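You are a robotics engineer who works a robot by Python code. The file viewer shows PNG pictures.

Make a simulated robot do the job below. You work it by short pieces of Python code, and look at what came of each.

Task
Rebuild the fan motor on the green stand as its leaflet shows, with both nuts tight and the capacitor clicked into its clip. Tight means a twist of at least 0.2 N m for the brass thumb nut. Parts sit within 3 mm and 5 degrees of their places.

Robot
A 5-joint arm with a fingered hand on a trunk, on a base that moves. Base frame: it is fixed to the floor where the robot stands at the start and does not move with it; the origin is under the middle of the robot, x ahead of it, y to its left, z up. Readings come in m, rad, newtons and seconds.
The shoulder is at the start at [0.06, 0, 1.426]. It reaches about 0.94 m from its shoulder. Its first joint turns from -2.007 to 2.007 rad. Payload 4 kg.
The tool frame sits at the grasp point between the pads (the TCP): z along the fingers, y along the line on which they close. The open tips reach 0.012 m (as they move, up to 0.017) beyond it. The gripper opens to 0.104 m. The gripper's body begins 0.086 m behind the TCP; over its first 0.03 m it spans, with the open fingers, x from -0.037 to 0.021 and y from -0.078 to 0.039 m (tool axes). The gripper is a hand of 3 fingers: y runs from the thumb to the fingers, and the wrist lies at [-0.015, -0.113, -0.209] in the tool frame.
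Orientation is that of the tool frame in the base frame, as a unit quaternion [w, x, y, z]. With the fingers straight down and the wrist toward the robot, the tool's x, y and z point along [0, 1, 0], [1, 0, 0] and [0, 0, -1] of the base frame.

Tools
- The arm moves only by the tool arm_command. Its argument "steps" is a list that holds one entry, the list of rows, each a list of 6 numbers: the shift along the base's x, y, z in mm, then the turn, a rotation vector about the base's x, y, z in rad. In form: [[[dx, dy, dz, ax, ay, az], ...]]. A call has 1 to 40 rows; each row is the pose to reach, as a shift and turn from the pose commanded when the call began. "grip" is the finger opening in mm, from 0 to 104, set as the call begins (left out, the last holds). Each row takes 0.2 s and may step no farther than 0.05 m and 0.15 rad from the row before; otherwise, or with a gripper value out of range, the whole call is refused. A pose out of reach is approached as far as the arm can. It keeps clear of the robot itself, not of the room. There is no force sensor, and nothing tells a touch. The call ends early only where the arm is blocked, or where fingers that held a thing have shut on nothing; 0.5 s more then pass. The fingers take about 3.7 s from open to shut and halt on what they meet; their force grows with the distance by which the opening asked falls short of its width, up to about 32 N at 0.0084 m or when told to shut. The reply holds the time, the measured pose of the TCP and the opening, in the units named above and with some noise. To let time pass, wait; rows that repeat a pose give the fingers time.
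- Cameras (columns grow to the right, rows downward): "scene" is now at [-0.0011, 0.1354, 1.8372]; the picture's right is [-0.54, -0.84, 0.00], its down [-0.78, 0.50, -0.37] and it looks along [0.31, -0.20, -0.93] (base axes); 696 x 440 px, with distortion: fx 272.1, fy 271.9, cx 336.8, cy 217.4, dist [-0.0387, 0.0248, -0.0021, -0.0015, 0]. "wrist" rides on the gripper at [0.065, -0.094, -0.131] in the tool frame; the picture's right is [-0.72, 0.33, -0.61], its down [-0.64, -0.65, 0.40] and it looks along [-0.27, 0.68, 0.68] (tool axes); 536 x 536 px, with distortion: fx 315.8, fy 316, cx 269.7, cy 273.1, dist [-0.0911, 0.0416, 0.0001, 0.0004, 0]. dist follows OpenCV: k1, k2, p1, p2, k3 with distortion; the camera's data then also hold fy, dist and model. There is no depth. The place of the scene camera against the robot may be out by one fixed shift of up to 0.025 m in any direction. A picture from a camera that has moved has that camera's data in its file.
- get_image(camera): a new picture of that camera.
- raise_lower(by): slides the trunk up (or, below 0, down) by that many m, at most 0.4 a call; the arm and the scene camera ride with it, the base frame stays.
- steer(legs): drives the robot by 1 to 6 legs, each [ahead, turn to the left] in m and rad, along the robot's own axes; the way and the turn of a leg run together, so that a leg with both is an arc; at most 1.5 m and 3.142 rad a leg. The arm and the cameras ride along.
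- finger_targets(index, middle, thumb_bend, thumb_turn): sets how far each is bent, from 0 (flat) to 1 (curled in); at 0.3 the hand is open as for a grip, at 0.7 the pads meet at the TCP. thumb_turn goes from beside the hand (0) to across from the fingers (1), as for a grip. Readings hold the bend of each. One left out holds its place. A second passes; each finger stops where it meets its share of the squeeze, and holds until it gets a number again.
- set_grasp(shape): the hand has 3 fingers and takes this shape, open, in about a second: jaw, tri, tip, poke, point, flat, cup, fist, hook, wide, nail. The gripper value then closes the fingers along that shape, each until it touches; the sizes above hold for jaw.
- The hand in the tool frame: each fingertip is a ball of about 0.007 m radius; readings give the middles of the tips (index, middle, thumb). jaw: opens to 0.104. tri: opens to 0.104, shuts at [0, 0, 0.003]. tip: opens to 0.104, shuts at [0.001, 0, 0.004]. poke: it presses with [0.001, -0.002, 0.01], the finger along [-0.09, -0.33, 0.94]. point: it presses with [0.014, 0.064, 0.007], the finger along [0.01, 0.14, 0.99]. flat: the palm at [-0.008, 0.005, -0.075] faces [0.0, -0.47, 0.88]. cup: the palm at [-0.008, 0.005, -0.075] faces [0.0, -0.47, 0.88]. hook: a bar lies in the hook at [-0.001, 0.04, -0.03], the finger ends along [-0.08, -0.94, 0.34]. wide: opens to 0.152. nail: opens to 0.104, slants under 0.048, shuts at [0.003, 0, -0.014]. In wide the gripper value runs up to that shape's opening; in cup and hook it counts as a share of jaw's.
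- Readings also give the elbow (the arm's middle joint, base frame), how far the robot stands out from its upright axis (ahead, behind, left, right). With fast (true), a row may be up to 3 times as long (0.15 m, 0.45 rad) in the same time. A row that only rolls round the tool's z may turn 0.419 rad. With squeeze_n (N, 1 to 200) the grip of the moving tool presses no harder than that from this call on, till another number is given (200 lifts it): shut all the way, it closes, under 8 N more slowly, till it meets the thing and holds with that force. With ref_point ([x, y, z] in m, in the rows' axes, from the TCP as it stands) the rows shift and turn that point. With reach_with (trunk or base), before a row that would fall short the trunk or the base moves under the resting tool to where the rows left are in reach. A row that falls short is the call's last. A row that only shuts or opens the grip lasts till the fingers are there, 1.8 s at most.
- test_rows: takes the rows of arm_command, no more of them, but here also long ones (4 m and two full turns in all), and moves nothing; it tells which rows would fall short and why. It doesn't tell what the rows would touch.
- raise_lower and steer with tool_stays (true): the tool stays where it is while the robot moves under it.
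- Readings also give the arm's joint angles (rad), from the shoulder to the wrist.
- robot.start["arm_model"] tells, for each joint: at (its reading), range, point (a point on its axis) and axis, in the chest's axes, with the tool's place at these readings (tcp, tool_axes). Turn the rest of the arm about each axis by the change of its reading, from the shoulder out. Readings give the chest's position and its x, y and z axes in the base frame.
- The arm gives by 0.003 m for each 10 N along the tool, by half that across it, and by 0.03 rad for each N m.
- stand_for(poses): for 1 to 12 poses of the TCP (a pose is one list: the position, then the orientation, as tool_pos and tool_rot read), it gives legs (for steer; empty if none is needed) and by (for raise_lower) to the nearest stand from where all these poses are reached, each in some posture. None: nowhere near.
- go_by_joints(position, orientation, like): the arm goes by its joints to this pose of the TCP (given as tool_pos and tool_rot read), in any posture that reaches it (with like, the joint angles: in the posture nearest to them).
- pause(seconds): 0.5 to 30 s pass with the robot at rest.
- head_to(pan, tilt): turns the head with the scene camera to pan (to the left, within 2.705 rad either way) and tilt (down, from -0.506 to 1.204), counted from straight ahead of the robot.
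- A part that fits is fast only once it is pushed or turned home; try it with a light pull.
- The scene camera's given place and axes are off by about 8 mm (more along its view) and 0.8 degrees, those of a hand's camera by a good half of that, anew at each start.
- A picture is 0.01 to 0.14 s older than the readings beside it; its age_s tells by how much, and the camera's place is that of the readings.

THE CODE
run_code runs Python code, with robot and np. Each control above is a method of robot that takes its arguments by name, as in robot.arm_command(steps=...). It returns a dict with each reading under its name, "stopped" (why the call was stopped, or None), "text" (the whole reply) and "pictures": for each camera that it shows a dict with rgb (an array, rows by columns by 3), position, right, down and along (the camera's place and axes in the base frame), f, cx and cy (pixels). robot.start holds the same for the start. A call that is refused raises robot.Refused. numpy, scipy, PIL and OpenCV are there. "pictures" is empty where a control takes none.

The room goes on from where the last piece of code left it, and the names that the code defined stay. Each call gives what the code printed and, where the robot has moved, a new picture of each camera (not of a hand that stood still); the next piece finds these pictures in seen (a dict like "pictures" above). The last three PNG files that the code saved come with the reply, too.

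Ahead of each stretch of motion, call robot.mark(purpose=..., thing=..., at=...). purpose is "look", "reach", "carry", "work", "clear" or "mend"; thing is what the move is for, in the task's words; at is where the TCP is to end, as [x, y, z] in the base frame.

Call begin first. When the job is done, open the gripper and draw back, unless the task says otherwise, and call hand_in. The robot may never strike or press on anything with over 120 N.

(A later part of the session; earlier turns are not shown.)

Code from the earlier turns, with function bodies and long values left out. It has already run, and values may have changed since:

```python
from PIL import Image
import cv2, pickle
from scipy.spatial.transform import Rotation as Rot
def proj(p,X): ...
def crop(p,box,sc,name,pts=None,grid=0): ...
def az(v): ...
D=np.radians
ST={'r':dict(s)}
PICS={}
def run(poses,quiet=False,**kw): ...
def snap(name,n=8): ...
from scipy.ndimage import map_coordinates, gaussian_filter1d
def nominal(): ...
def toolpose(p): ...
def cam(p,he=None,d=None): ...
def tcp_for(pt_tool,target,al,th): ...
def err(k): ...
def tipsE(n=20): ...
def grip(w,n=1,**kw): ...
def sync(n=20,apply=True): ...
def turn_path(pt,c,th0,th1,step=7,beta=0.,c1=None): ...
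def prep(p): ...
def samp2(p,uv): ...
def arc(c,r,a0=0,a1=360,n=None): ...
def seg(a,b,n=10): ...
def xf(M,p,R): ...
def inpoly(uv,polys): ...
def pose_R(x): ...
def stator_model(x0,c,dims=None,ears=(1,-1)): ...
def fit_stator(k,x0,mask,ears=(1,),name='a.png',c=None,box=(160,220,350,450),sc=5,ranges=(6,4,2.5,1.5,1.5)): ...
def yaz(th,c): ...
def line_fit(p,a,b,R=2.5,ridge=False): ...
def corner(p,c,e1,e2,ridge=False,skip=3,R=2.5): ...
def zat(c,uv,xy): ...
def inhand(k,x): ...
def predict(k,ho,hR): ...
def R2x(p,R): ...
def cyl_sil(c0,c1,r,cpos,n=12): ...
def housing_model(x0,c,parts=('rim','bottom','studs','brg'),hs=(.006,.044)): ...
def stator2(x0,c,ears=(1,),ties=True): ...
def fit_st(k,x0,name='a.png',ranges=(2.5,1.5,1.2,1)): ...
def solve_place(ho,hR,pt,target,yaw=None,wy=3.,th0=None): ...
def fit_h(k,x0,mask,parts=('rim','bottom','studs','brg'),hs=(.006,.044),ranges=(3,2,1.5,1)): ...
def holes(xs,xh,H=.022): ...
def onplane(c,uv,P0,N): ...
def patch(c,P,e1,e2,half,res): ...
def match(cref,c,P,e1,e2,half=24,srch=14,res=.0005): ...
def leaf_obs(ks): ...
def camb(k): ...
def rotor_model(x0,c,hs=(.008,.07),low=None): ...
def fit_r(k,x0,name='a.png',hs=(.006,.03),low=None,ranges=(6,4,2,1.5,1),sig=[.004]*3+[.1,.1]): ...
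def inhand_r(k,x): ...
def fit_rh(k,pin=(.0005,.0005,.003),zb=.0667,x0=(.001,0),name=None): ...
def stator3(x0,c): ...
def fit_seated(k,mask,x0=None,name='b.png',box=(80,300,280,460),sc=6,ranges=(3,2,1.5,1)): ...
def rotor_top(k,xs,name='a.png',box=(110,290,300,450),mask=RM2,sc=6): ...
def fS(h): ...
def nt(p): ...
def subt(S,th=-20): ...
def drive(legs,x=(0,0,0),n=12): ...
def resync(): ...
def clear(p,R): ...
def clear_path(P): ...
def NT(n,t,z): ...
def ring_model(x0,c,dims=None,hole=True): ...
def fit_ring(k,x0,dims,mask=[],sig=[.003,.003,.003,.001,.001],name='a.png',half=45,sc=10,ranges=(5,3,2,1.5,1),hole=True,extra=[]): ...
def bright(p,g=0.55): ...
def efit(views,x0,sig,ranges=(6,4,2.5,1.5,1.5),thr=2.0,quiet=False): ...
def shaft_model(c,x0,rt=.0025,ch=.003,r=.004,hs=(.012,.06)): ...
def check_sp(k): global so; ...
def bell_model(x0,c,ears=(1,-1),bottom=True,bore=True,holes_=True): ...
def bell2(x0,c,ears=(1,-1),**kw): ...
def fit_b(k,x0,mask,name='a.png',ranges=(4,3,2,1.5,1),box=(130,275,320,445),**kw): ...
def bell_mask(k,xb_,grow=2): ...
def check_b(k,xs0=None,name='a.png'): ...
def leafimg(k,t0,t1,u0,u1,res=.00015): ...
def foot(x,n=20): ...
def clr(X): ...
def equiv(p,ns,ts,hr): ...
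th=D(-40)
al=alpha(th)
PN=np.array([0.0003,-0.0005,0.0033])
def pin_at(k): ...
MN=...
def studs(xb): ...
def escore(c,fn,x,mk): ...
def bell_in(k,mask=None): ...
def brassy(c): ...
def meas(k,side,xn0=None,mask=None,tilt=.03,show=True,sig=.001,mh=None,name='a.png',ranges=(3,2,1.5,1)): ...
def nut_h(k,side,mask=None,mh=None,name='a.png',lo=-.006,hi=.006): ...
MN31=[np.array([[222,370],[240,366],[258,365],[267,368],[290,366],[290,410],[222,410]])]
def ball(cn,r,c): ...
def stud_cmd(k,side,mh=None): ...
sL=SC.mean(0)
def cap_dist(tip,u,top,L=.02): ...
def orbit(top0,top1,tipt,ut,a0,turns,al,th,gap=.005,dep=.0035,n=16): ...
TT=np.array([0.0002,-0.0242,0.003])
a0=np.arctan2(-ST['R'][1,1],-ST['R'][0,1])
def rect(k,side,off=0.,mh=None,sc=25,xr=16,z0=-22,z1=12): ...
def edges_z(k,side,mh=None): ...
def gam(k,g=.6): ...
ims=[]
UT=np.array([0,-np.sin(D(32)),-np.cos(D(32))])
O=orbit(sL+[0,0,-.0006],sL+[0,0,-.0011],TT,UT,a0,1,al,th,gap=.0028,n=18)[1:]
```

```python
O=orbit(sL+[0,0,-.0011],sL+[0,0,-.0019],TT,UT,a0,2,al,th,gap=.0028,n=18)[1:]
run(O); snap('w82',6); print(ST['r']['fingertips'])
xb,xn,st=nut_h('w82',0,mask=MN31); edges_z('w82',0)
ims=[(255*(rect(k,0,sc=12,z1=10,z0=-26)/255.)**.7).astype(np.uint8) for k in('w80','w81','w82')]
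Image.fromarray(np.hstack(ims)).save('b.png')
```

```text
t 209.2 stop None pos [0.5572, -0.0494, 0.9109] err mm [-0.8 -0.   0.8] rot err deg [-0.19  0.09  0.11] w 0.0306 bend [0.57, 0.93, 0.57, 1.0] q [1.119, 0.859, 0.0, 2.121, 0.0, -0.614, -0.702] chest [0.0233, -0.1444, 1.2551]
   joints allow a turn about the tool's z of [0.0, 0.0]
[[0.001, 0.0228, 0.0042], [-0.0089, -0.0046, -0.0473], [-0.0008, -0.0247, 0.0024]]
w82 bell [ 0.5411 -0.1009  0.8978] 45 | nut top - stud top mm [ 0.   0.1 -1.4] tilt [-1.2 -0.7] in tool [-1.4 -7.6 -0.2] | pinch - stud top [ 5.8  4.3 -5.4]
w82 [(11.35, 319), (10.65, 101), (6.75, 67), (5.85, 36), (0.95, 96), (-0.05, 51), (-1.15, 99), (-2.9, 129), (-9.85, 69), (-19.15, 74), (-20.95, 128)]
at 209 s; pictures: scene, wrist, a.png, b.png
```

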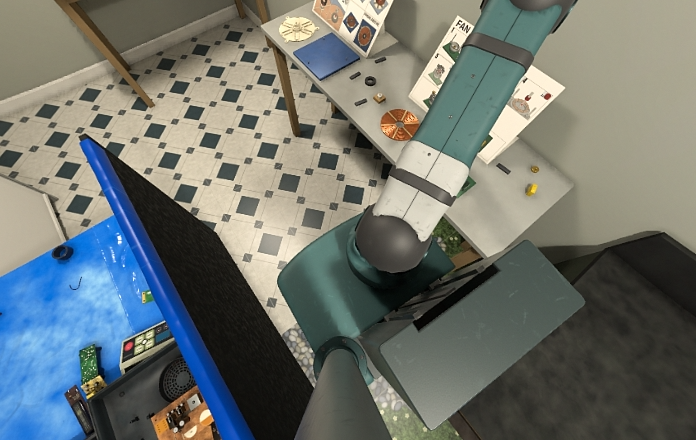

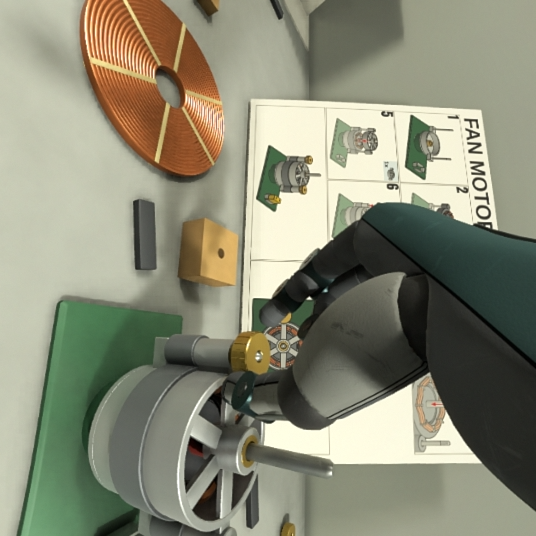

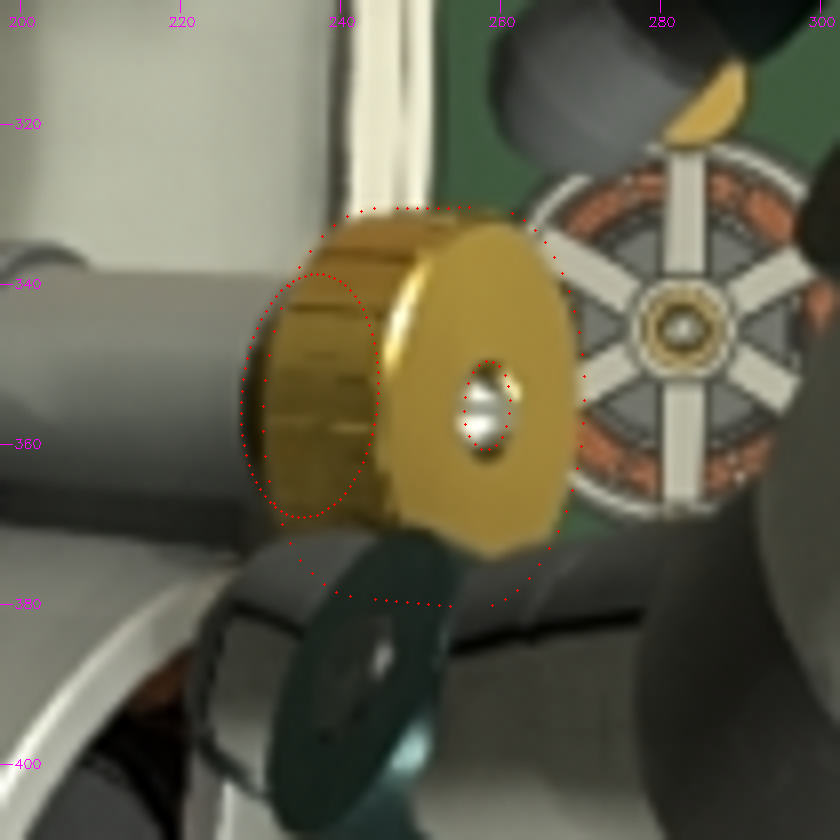

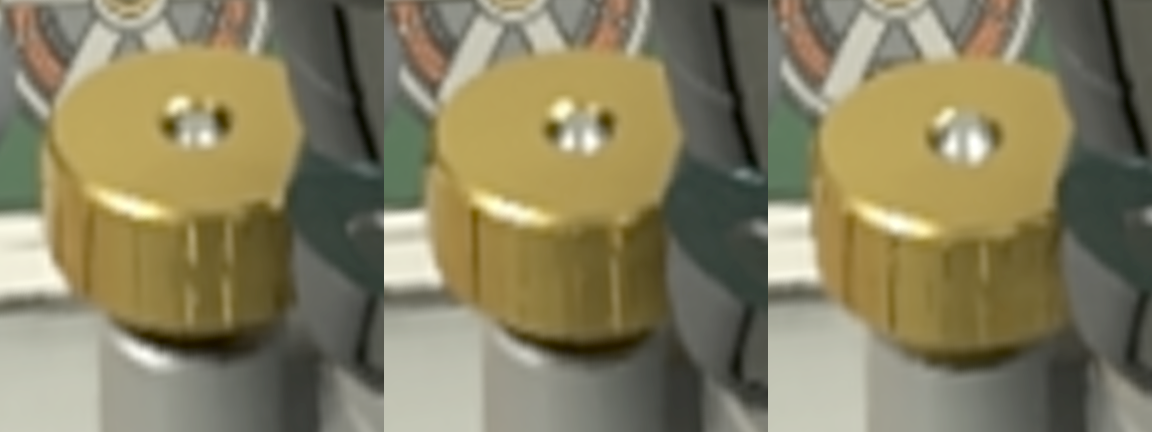

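```python
O=orbit(sL+[0,0,-.0019],sL+[0,0,-.0022],TT,UT,a0,1,al,th,gap=.0026,n=18)[1:]
run(O); snap('w83',6); print(ST['r']['fingertips'])
xb,xn,st=nut_h('w83',0,mask=MN31); edges_z('w83',0)
ims=[(255*(rect(k,0,sc=12,z1=10,z0=-26)/255.)**.7).astype(np.uint8) for k in('w81','w82','w83')]
Image.fromarray(np.hstack(ims)).save('b.png')
```

```text
t 213.3 stop None pos [0.5589, -0.0496, 0.9088] err mm [ 0.7 -0.4 -1. ] rot err deg [-0.04  0.14  0.11] w 0.031 bend [0.57, 0.93, 0.57, 1.0] q [1.119, 0.864, 0.0, 2.115, 0.0, -0.614, -0.7] chest [0.0234, -0.1448, 1.2551]
   joints allow a turn about the tool's z of [0.0, 0.0]
[[0.001, 0.0228, 0.0042], [-0.0089, -0.0046, -0.0473], [-0.0016, -0.0247, 0.0028]]
w83 bell [ 0.5407 -0.1013  0.8971] 44 | nut top - stud top mm [ 0.   0.  -1.6] tilt [-1.6 -0.7] in tool [-1.3 -8.8 -1.9] | pinch - stud top [ 7.2  4.3 -7. ]
w83 [(11.65, 36), (10.9, 274), (9.9, 49), (5.6, 53), (0.7, 86), (-0.0, 36), (-1.1, 124), (-3.35, 211), (-9.7, 59), (-19.15, 75), (-20.9, 128)]
at 213 s; pictures: scene, wrist, a.png, b.png
```

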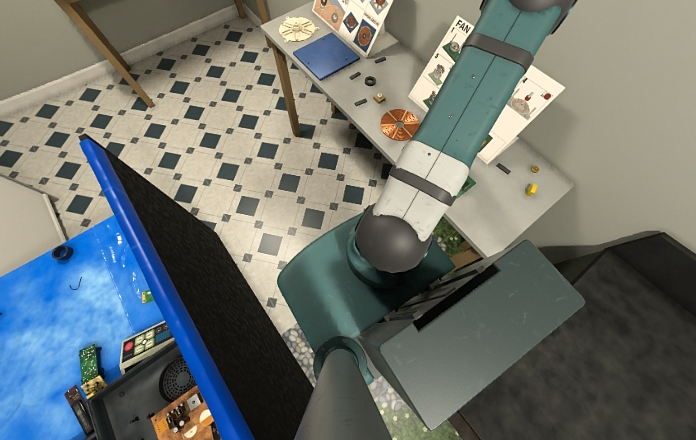

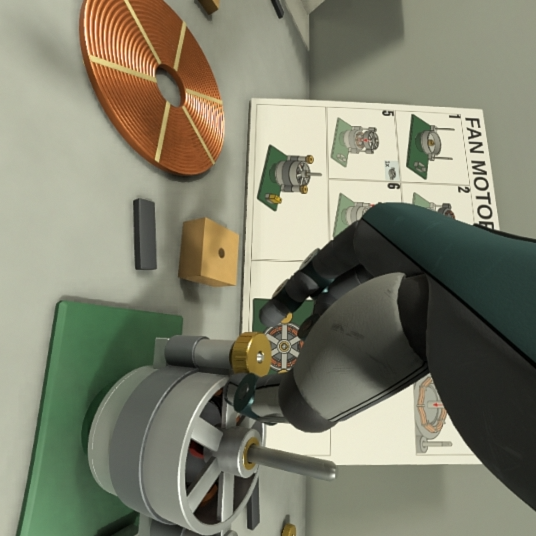

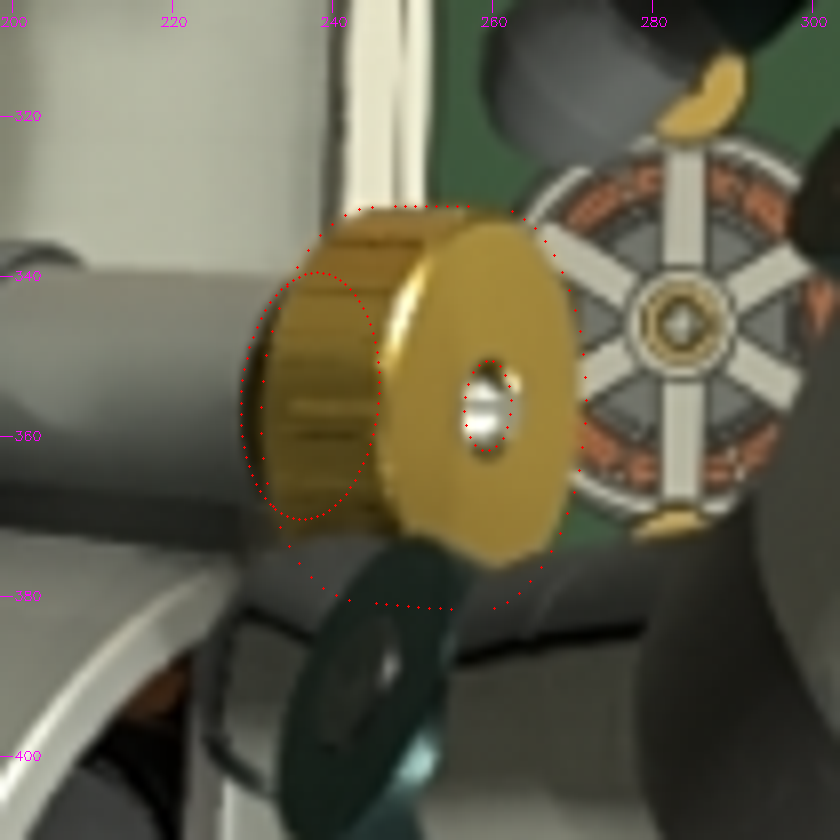

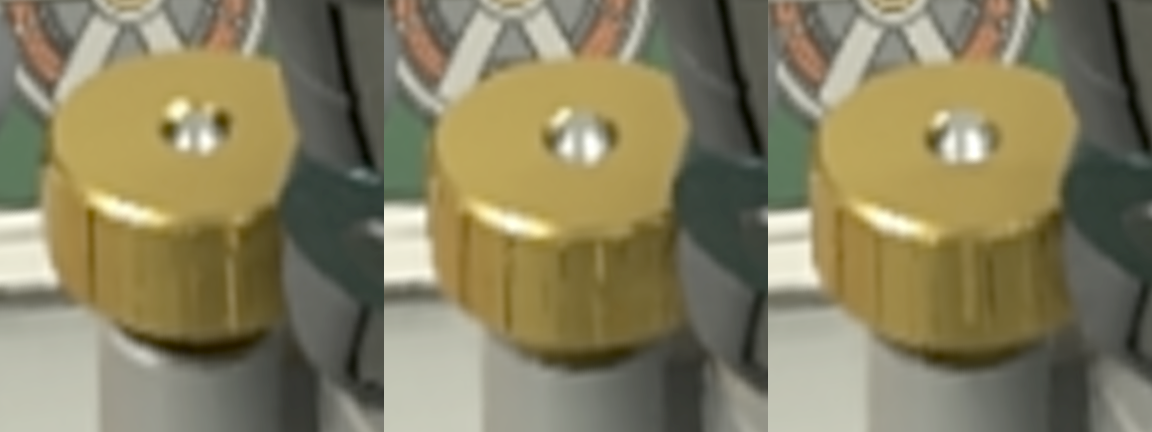

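```python
cT=sL+[0,0,-.0060]; cur=ST['p']+ST['R']@PN
robot.mark(purpose='work',thing='brass thumb nut',at=[float(v) for v in cT])
run(turn_path(PN,cur,-40,-48,step=4,c1=cT))
grip(0,squeeze_n=200); snap('w84',5); err('w84'); print(ST['r']['fingertips'])
run(turn_path(PN,cT,-48,-24,step=6)); snap('w85',5); err('w85'); print(ST['r']['fingertips'])
for k in('w84','w85'): print(bell_in(k)[0][:3],np.degrees(bell_in(k)[0][3:]))
Image.fromarray(np.hstack([crop(gam(k,.7),(210,280,310,410),7,None,grid=20) for k in('w84','w85')])).save('b.png')
```

```text
t 214.2 stop None pos [0.552, -0.0522, 0.9093] err mm [ 0.9  1.9 -0.3] rot err deg [-0.21  0.31  0.25] w 0.0291 bend [0.57, 0.93, 0.59, 1.0] q [1.114, 0.881, 0.0, 2.168, 0.0, -0.747, -0.84] chest [0.0235, -0.1445, 1.2551]
   joints allow a turn about the tool's z of [0.0, 0.0]
t 215.5 stop None pos [0.5523, -0.0525, 0.9091] err mm [ 1.2  1.6 -0.5] rot err deg [-0.09  0.22  0.14] w 0.0164 bend [0.63, 0.97, 0.63, 1.0] q [1.114, 0.881, 0.0, 2.168, 0.0, -0.749, -0.841] chest [0.0237, -0.1444, 1.2551]
   joints allow a turn about the tool's z of [0.0, 0.0]
w84 true-cmd mm [1.34 1.83 1.17] deg [-0.11  0.34  0.26]
[[-0.0006, 0.016, 0.0035], [-0.0089, -0.0036, -0.0532], [-0.0003, -0.0153, 0.0021]]
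t 216.7 stop None pos [0.5518, -0.0547, 0.9089] err mm [-0.2  0.2 -1.1] rot err deg [-0.01 -0.01  0.27] w 0.016 bend [0.62, 1.0, 0.63, 1.0] q [1.147, 0.836, 0.0, 2.093, 0.0, -0.48, -0.421] chest [0.024, -0.1443, 1.2551]
   joints allow a turn about the tool's z of [0.0, 0.0]
w85 true-cmd mm [0.52 1.55 0.24] deg [-0.07  0.04  0.27]
[[-0.0006, 0.016, 0.0035], [-0.009, -0.003, -0.0587], [-0.0003, -0.0153, 0.0021]]
[ 0.5405 -0.0999  0.8976] [  -0.2934    0.1421 -105.1949]
[ 0.5392 -0.1003  0.8962] [   0.1985    0.0274 -105.6068]
at 217 s; pictures: scene, wrist, b.png
```

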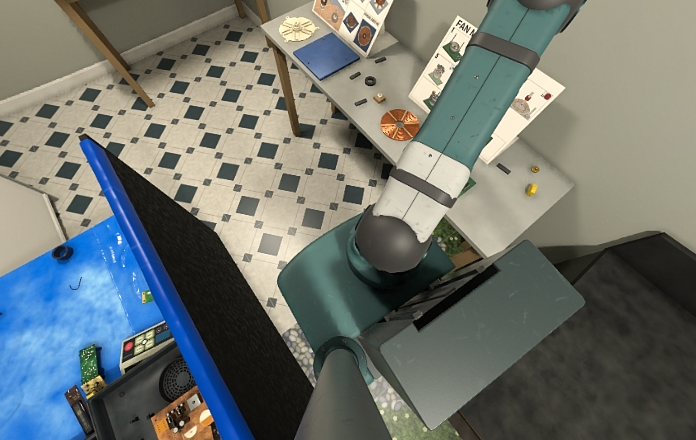

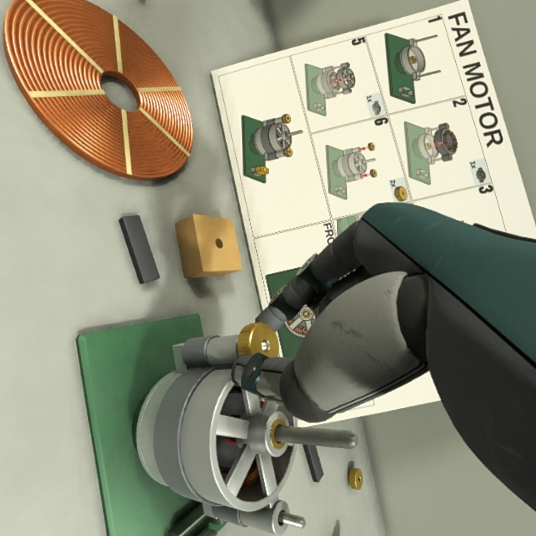

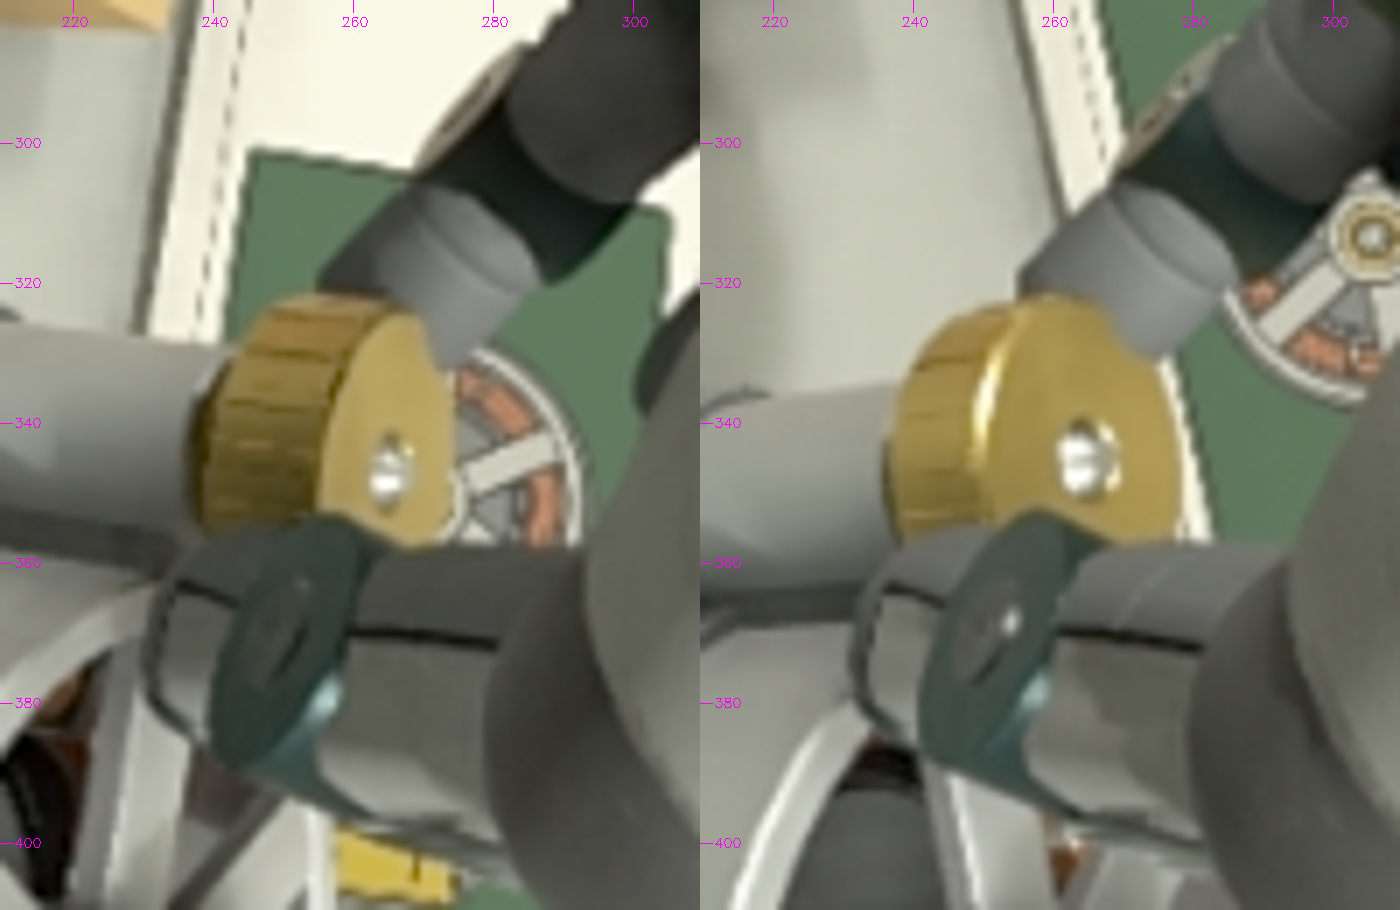

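```python
run(turn_path(PN,cT,-24,24,step=6,c1=cT+[-.0003,-.0005,0])); snap('w86',5); err('w86'); print(ST['r']['fingertips'])
Image.fromarray(np.hstack([crop(gam(k,.7),(210,280,310,410),7,None,grid=20) for k in('w72','w86')])).save('b.png')
```

```text
t 218.7 stop None pos [0.5545, -0.0563, 0.9093] err mm [ 2.9  1.1 -0.5] rot err deg [-0.1   0.07  0.21] w 0.016 bend [0.62, 1.0, 0.63, 1.0] q [1.208, 0.85, 0.0, 2.117, 0.0, -0.515, 0.417] chest [0.0248, -0.1451, 1.2559]
   joints allow a turn about the tool's z of [0.0, 0.0]
w86 true-cmd mm [2.62 1.14 1.03] deg [-0.11  0.04  0.28]
[[0.0015, 0.0149, 0.0044], [-0.009, -0.003, -0.0587], [-0.0009, -0.0163, 0.0016]]
at 219 s; pictures: scene, wrist, b.png
```

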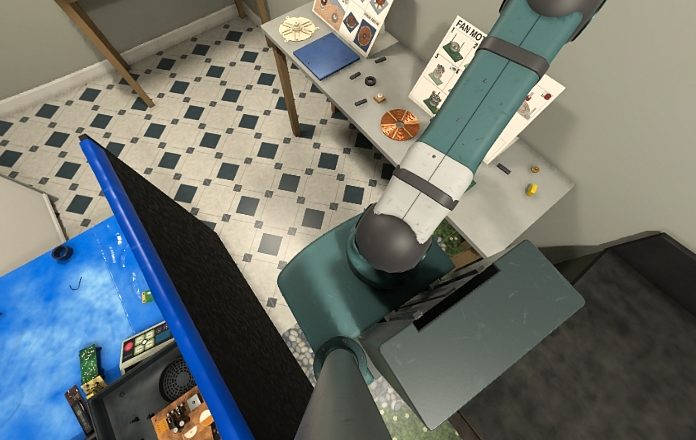

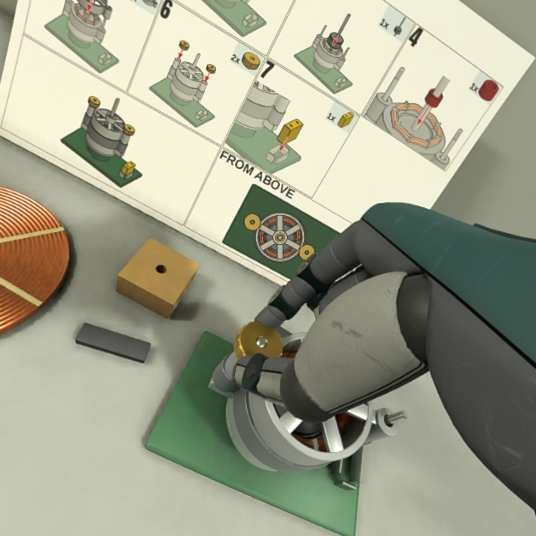

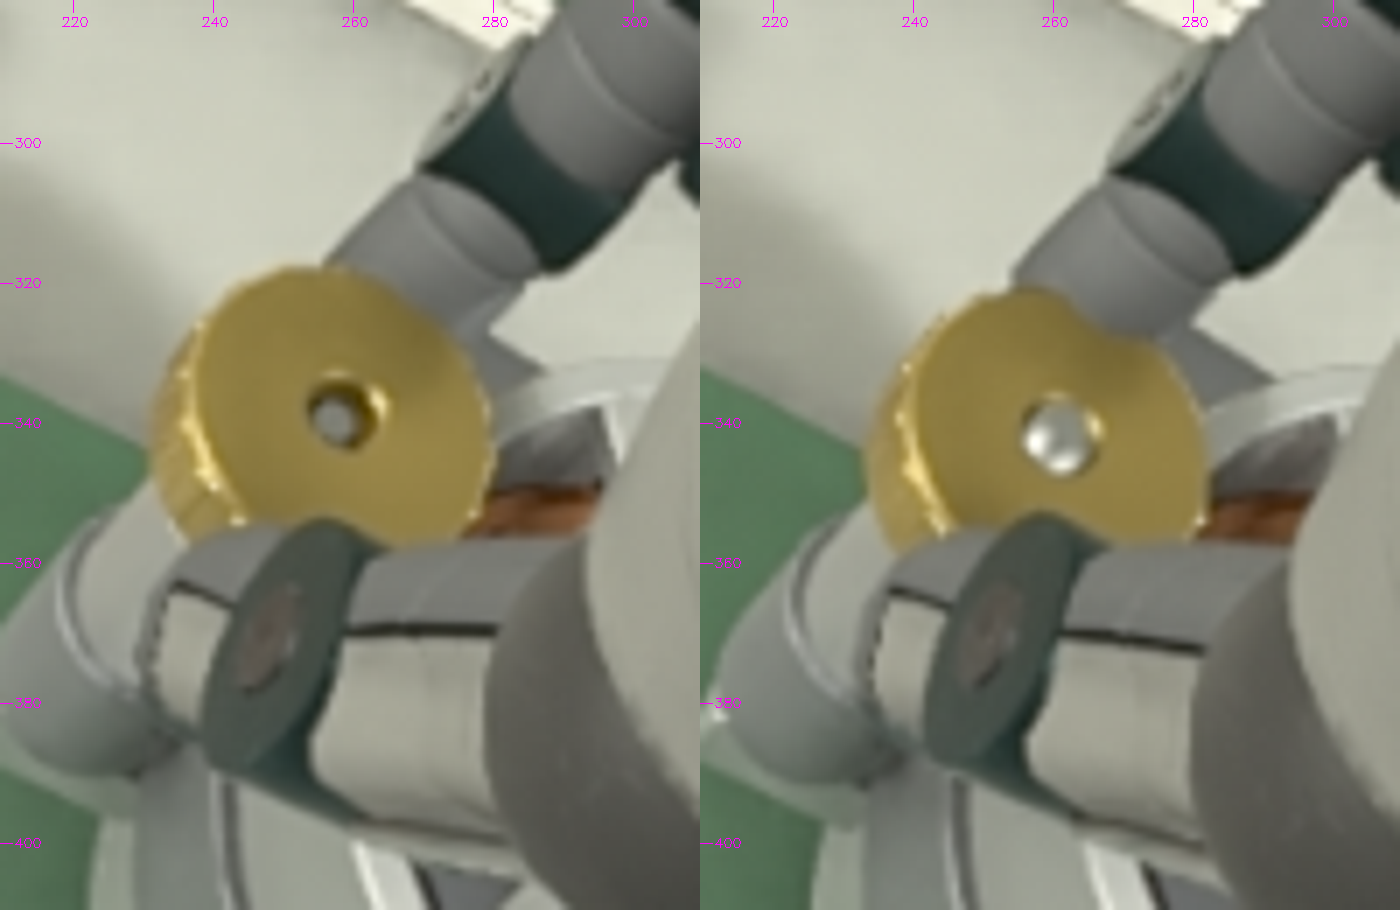

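```python
def unwrap(k,xn,a_lo=-80,a_hi=80,ref=165.):
    c=cam(k); A,Z=np.meshgrid(D(ref+np.arange(a_lo,a_hi,.125)),np.linspace(.001,-.010,60)); R=Rot.from_rotvec([xn[3],xn[4],0]).as_matrix()
    P=np.stack([.0126*np.cos(A),.0126*np.sin(A),Z],-1).reshape(-1,3)@R.T+xn[:3]; uv=proj(c,P).reshape(A.shape+(2,)).astype(np.float32)
    return cv2.remap(c['rgb'].astype(np.float32),uv[...,0],uv[...,1],cv2.INTER_CUBIC)
NX={}
def knurl(ks,side,masks,name='b.png',ref=165.,mh=None):
    rows=[]
    for k,m in zip(ks,masks):
        if k not in NX: NX[k]=nut_h(k,side,mask=m,mh=mh,name=None)[1]
        u=unwrap(k,NX[k],ref=ref); g=u[14:46].mean((0,2)); hp=(gaussian_filter1d(g,3)-gaussian_filter1d(g,25))/(gaussian_filter1d(g,25)+10)
        im=np.vstack([255*(np.clip(u,0,255)/255)**.7,np.tile(np.clip(128+hp*1200,0,255)[None,:,None],(30,1,3)),np.zeros((4,u.shape[1],3))]).astype(np.uint8); cv2.putText(im,k,(2,14),0,.5,(255,0,0),1); rows.append(im)
    im=np.vstack(rows)
    for a in range(-75,80,15): cv2.line(im,((a+80)*8,0),((a+80)*8,8),(255,0,0),1)
    Image.fromarray(im).save(name)
knurl(['w66','w67','w71','w73','w80','w81','w82','w83','w84','w85'],0,[MN,MN,MN]+[MN31]*5+[MN,MN]) if False else None
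NX['w66']=meas('w66',0,show=False)[1]; NX['w67']=meas('w67',0,show=False)[1]
knurl(['w66','w67','w71','w73','w80','w81','w82','w83','w84','w85'],0,[MN,MN,MN]+[MN31]*5+[MN,MN])
```

```text
w66 bell [ 0.5412 -0.1024  0.8967] 44 | nut top - stud top mm [ 0.8  1.3 22.6] tilt [-1.  -1.1] in tool [ 0.6 -0.8 -1.5] | pinch - stud top [ 2.4 -0.5 18.5]
w67 bell [ 0.5404 -0.1012  0.897 ] 45 | nut top - stud top mm [ 0.1  0.2 15.2] tilt [0.7 0.2] in tool [ 0.1 -0.2 -1.1] | pinch - stud top [ 1.  -1.5 11.3]
w71 bell [ 0.5411 -0.0998  0.8968] 45 | nut top - stud top mm [-0.1 -0.3  1.5] tilt [-1.1 -0.7] in tool [-1.7 -0.9 -2.2] | pinch - stud top [ 0.6 -0.6 -4.3]
w73 bell [ 0.5398 -0.1004  0.8979] 43 | nut top - stud top mm [-0.   0.   1.7] tilt [-0.5 -1.5] in tool [-1.2 -0.1 -2. ] | pinch - stud top [ 0.1 -1.1 -3.7]
w80 bell [ 0.5413 -0.1012  0.8969] 45 | nut top - stud top mm [-0.1 -0.4 -0.4] tilt [-1.7 -0.4] in tool [-2.8 -7.6 -2.2] | pinch - stud top [ 5.5  4.1 -6.7]
w81 bell [ 0.5412 -0.1001  0.8964] 43 | nut top - stud top mm [-0.1 -0.2 -0.7] tilt [-1.3 -0.7] in tool [-1.6 -8.1 -1.5] | pinch - stud top [ 6.3  3.9 -5.9]
w82 bell [ 0.5411 -0.1009  0.8978] 45 | nut top - stud top mm [ 0.   0.1 -1.4] tilt [-1.2 -0.7] in tool [-1.4 -7.6 -0.2] | pinch - stud top [ 5.8  4.3 -5.4]
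w83 bell [ 0.5407 -0.1013  0.8971] 44 | nut top - stud top mm [ 0.   0.  -1.6] tilt [-1.6 -0.7] in tool [-1.3 -8.8 -1.9] | pinch - stud top [ 7.2  4.3 -7. ]
w84 bell [ 0.5405 -0.0999  0.8976] 44 | nut top - stud top mm [ 0.   0.4 -1.8] tilt [ 0.7 -1.4] in tool [-2.5 -0.9 -0.9] | pinch - stud top [ 0.3  0.7 -6.8]
w85 bell [ 0.5392 -0.1003  0.8962] 45 | nut top - stud top mm [ 0.  -0.1 -1.4] tilt [-0.3  0.6] in tool [-1.7 -1.2 -1.3] | pinch - stud top [ 0.4  0.9 -6.4]
at 219 s; pictures: b.png
```

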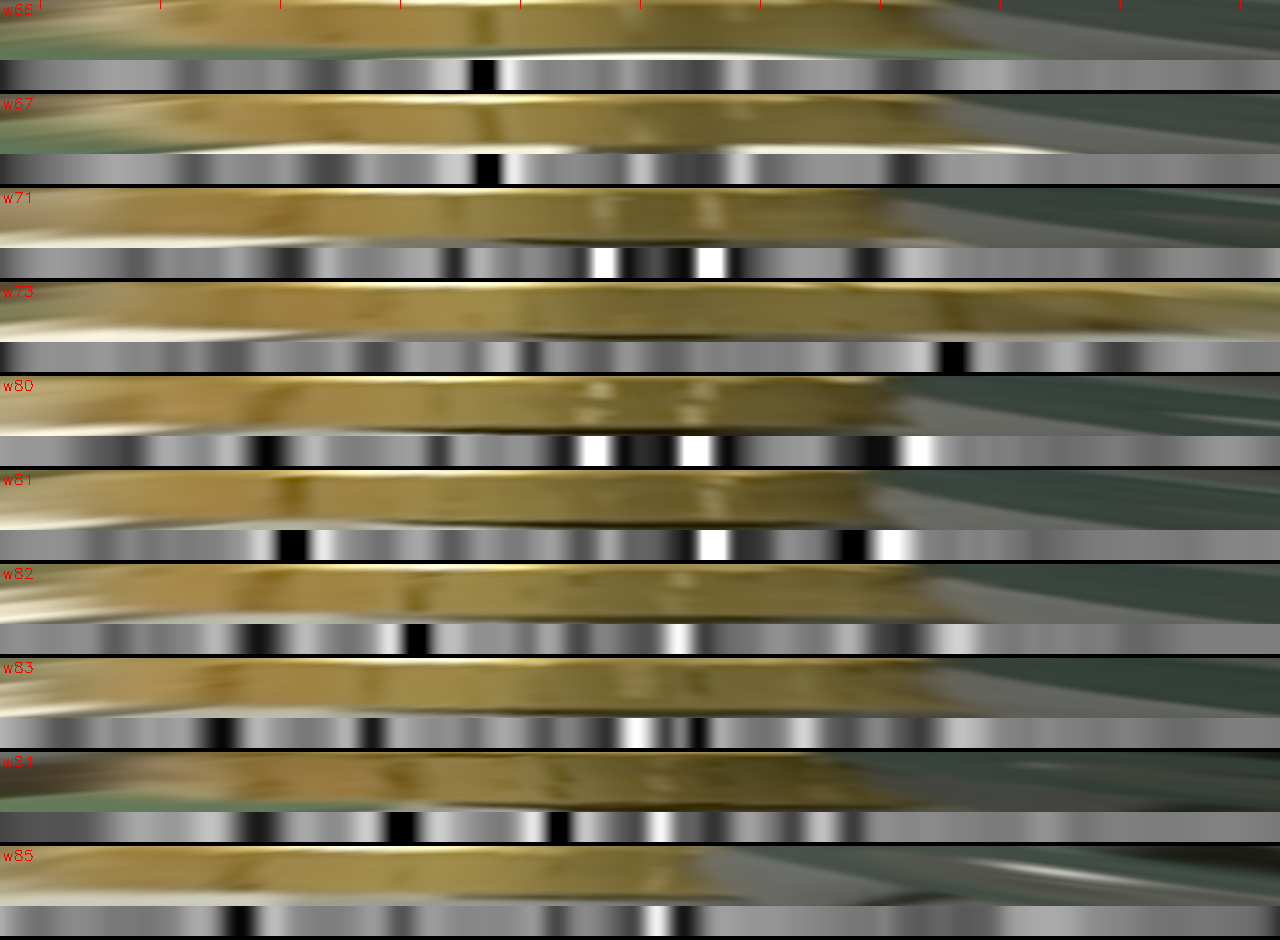

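```python
grip(29,squeeze_n=200); snap('w87',5); err('w87'); print(ST['r']['fingertips'])
cT=sL+[0.0003,0,-.0065]; cur=ST['p']+ST['R']@PN
run(turn_path(PN,cur,24,-44,step=7.6,c1=cT),quiet=True); snap('w88',5); err('w88')
grip(0); snap('w89',5); err('w89'); print(ST['r']['fingertips'])
run(turn_path(PN,cT,-44,-31,step=4.4)); snap('w90',5); err('w90'); print(ST['r']['fingertips'])
print([az(PICS[k]['cR'][:,1]) for k in('w89','w90')])
knurl(['w83','w84','w85','w88','w89','w90'],0,[MN31,MN,MN,MN31,MN,MN])
Image.fromarray(np.hstack([crop(gam(k,.7),(210,280,310,410),7,None,grid=20) for k in('w89','w90')])).save('c.png')
```

```text
t 220.0 stop None pos [0.5512, -0.0583, 0.9098] err mm [-0.4 -0.9 -0. ] rot err deg [-0.08  0.1  -0.04] w 0.0302 bend [0.58, 0.95, 0.59, 1.0] q [1.21, 0.848, 0.0, 2.121, 0.0, -0.515, 0.415] chest [0.0243, -0.146, 1.2554]
   joints allow a turn about the tool's z of [0.0, 0.0]
w87 true-cmd mm [ 0.42 -0.69  0.54] deg [0.08 0.18 0.13]
[[0.0, 0.0221, 0.0041], [-0.0093, -0.0046, -0.0503], [0.0004, -0.0229, 0.0025]]
w88 true-cmd mm [ 0.77 -0.2   0.05] deg [-0.1   0.32  0.11]
t 223.6 stop None pos [0.5507, -0.0545, 0.9082] err mm [-0.8 -0.3 -1. ] rot err deg [-0.06  0.06  0.27] w 0.0187 bend [0.63, 0.97, 0.63, 1.0] q [1.119, 0.873, 0.0, 2.152, 0.0, -0.688, -0.77] chest [0.0241, -0.1455, 1.2554]
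   joints allow a turn about the tool's z of [0.0, 0.0]
w89 true-cmd mm [-0.61  0.13 -0.72] deg [-0.1   0.31  0.12]
[[0.0008, 0.0164, 0.003], [-0.0099, -0.0042, -0.0532], [0.0012, -0.0153, 0.0015]]
t 224.7 stop None pos [0.5517, -0.0533, 0.9079] err mm [-0.4  1.4 -1.5] rot err deg [-0.2   0.22  0.4 ] w 0.0181 bend [0.63, 1.0, 0.63, 1.0] q [1.136, 0.846, 0.0, 2.107, 0.0, -0.527, -0.543] chest [0.0244, -0.1443, 1.2566]
   joints allow a turn about the tool's z of [0.0, 0.0]
w90 true-cmd mm [ 0.42  2.52 -0.85] deg [-0.13  0.34  0.26]
[[0.0012, 0.0164, 0.0033], [-0.0091, -0.0022, -0.0576], [0.0012, -0.0153, 0.0015]]
[np.float64(39.069186183886195), np.float64(28.65857901400008)]
w88 bell [ 0.5405 -0.1014  0.8976] 43 | nut top - stud top mm [-0.   0.1 -1.9] tilt [-0.7 -1.1] in tool [-3.  -0.6 -2.3] | pinch - stud top [-0.   0.2 -8.4]
w89 bell [ 0.5397 -0.1016  0.897 ] 46 | nut top - stud top mm [-0.   0.2 -2.1] tilt [ 1.8 -1.5] in tool [-3.6 -0.5 -1.9] | pinch - stud top [-0.5  0.7 -8.6]
w90 bell [ 0.5405 -0.1002  0.8968] 46 | nut top - stud top mm [ 0.1  0.2 -1.5] tilt [ 0.  -1.7] in tool [-3.4 -1.  -2.9] | pinch - stud top [-0.2  1.6 -8.5]
at 225 s; pictures: scene, wrist, b.png, c.png
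```

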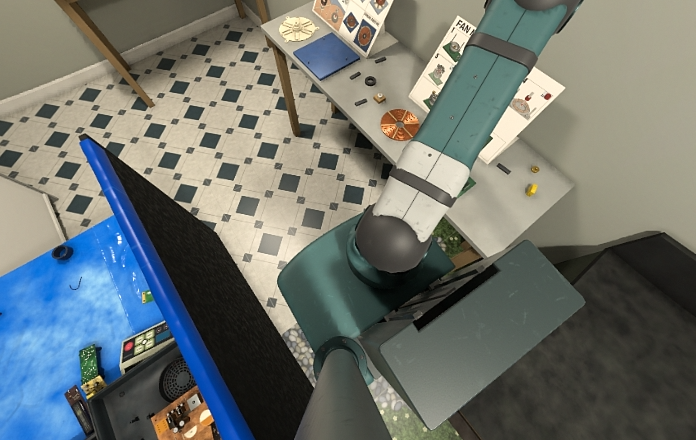

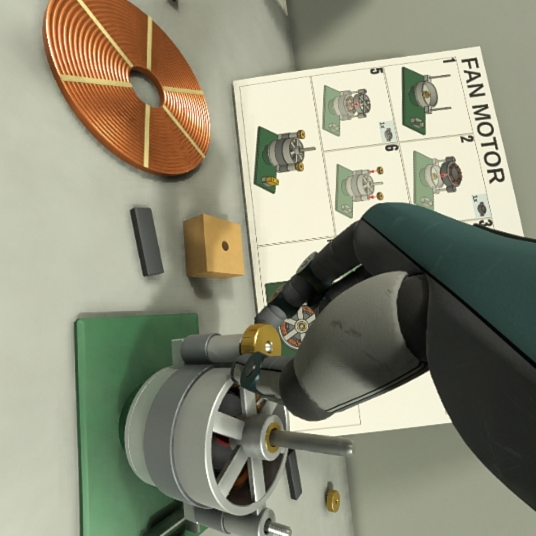

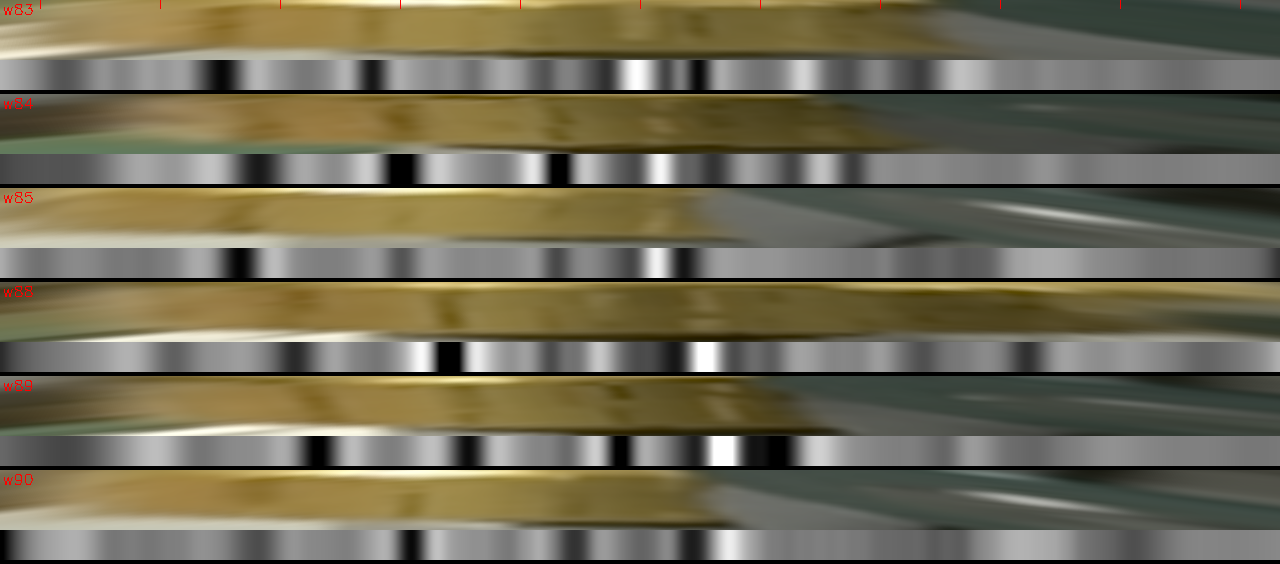

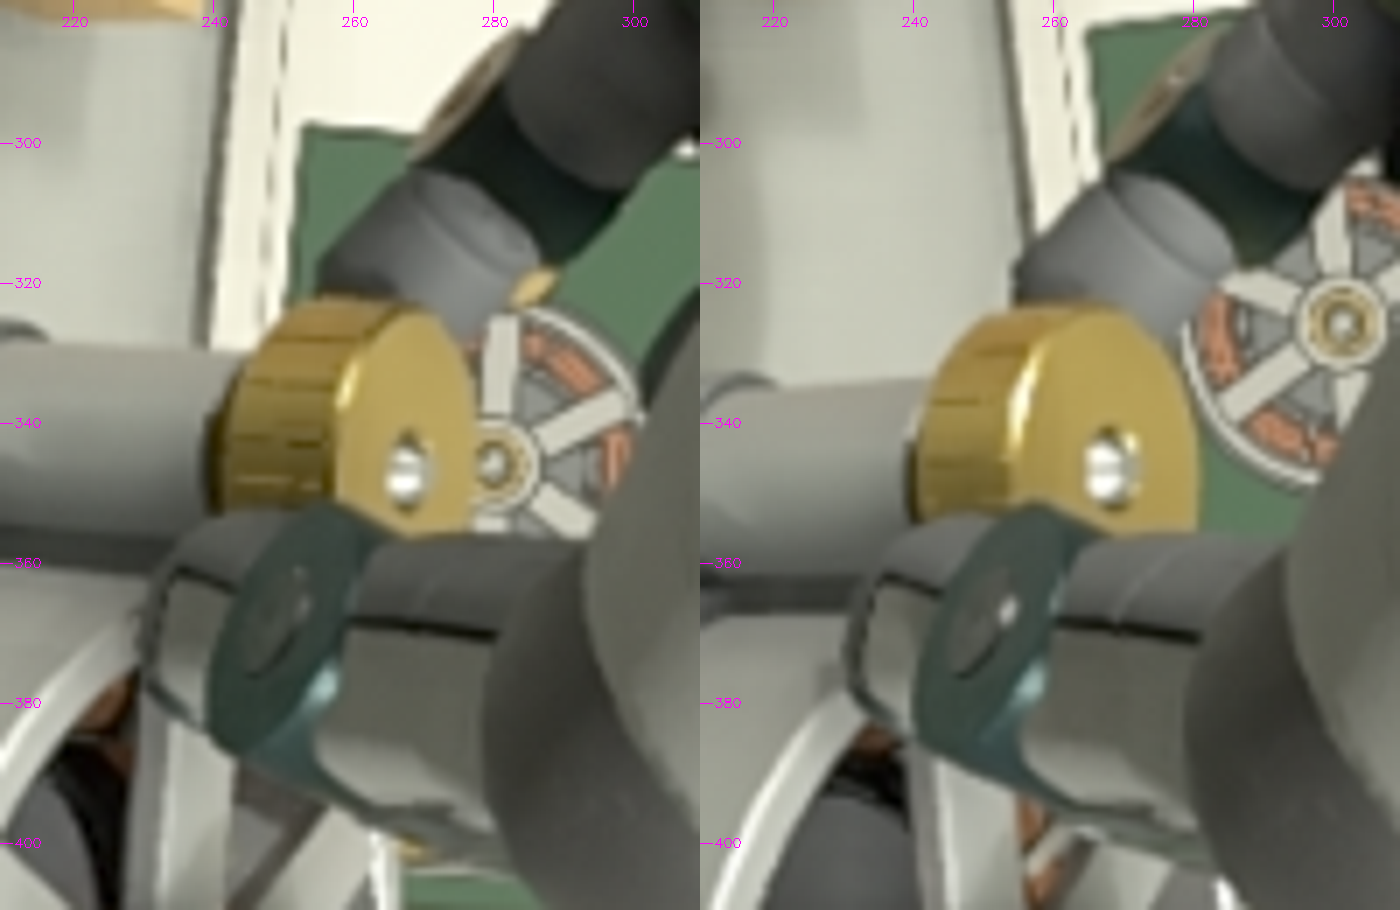

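```python
cT2=sL+[0.0003,-.0003,-.0053]
run(turn_path(PN,cT,-31,24,step=6.2,c1=cT+[0,-.0005,.0003])); snap('w91',5); err('w91'); print(ST['r']['fingertips'])
grip(29,quiet=True); snap('w92',5); cur=ST['p']+ST['R']@PN
run(turn_path(PN,cur,24,-44,step=7.6,c1=cT2),quiet=True)
grip(0); snap('w93',5); err('w93'); print(ST['r']['fingertips'])
run(turn_path(PN,cT2,-44,-31,step=4.4)); snap('w94',5); err('w94'); print(ST['r']['fingertips'])
knurl(['w89','w90','w93','w94'],0,[MN]*4)
Image.fromarray(np.hstack([crop(gam(k,.7),(210,280,310,410),7,None,grid=20) for k in('w91','w94')])).save('c.png')
```

```text
t 226.8 stop None pos [0.5541, -0.0547, 0.9084] err mm [ 1.9  2.7 -1.2] rot err deg [-0.22 -0.2   0.49] w 0.0181 bend [0.63, 1.0, 0.63, 1.0] q [1.204, 0.855, 0.0, 2.114, 0.0, -0.52, 0.417] chest [0.025, -0.1446, 1.255]
   joints allow a turn about the tool's z of [0.0, 0.0]
w91 true-cmd mm [ 2.01  4.23 -1.15] deg [-0.07 -0.08  0.48]
[[0.001, 0.0162, 0.0047], [-0.0091, -0.0022, -0.0576], [0.0012, -0.0153, 0.0015]]
t 231.9 stop None pos [0.5511, -0.0559, 0.9097] err mm [-0.5 -1.4 -0.7] rot err deg [0.03 0.11 0.05] w 0.0194 bend [0.61, 0.96, 0.64, 1.0] q [1.122, 0.866, 0.0, 2.157, 0.0, -0.689, -0.768] chest [0.0244, -0.1465, 1.255]
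   joints allow a turn about the tool's z of [0.0, 0.0]
w93 true-cmd mm [-0.31 -0.56  1.65] deg [ 0.11  0.27 -0.11]
[[0.0003, 0.0179, 0.0038], [-0.008, -0.0042, -0.0521], [0.0007, -0.0133, 0.0022]]
t 233.0 stop None pos [0.5525, -0.0545, 0.9102] err mm [ 0.4  0.5 -0.4] rot err deg [0.02 0.07 0.22] w 0.0177 bend [0.62, 1.0, 0.63, 1.0] q [1.138, 0.841, 0.0, 2.112, 0.0, -0.532, -0.541] chest [0.0245, -0.1463, 1.255]
   joints allow a turn about the tool's z of [0.0, 0.0]
w94 true-cmd mm [0.95 1.12 0.14] deg [0.03 0.25 0.13]
[[0.0013, 0.0174, 0.0036], [-0.0078, -0.0029, -0.0574], [-0.0011, -0.015, 0.0026]]
w93 bell [ 0.5403 -0.1006  0.8979] 44 | nut top - stud top mm [ 0.   0.1 -2.2] tilt [ 1.  -0.6] in tool [-1.1  1.  -0.3] | pinch - stud top [-0.8 -1.3 -6. ]
w94 bell [ 0.5408 -0.1002  0.8966] 45 | nut top - stud top mm [-0.1 -0.2 -1.5] tilt [-0.6 -1.8] in tool [-1.4 -0.7 -1. ] | pinch - stud top [-0.1  0.  -6.1]
at 233 s; pictures: scene, wrist, b.png, c.png
```

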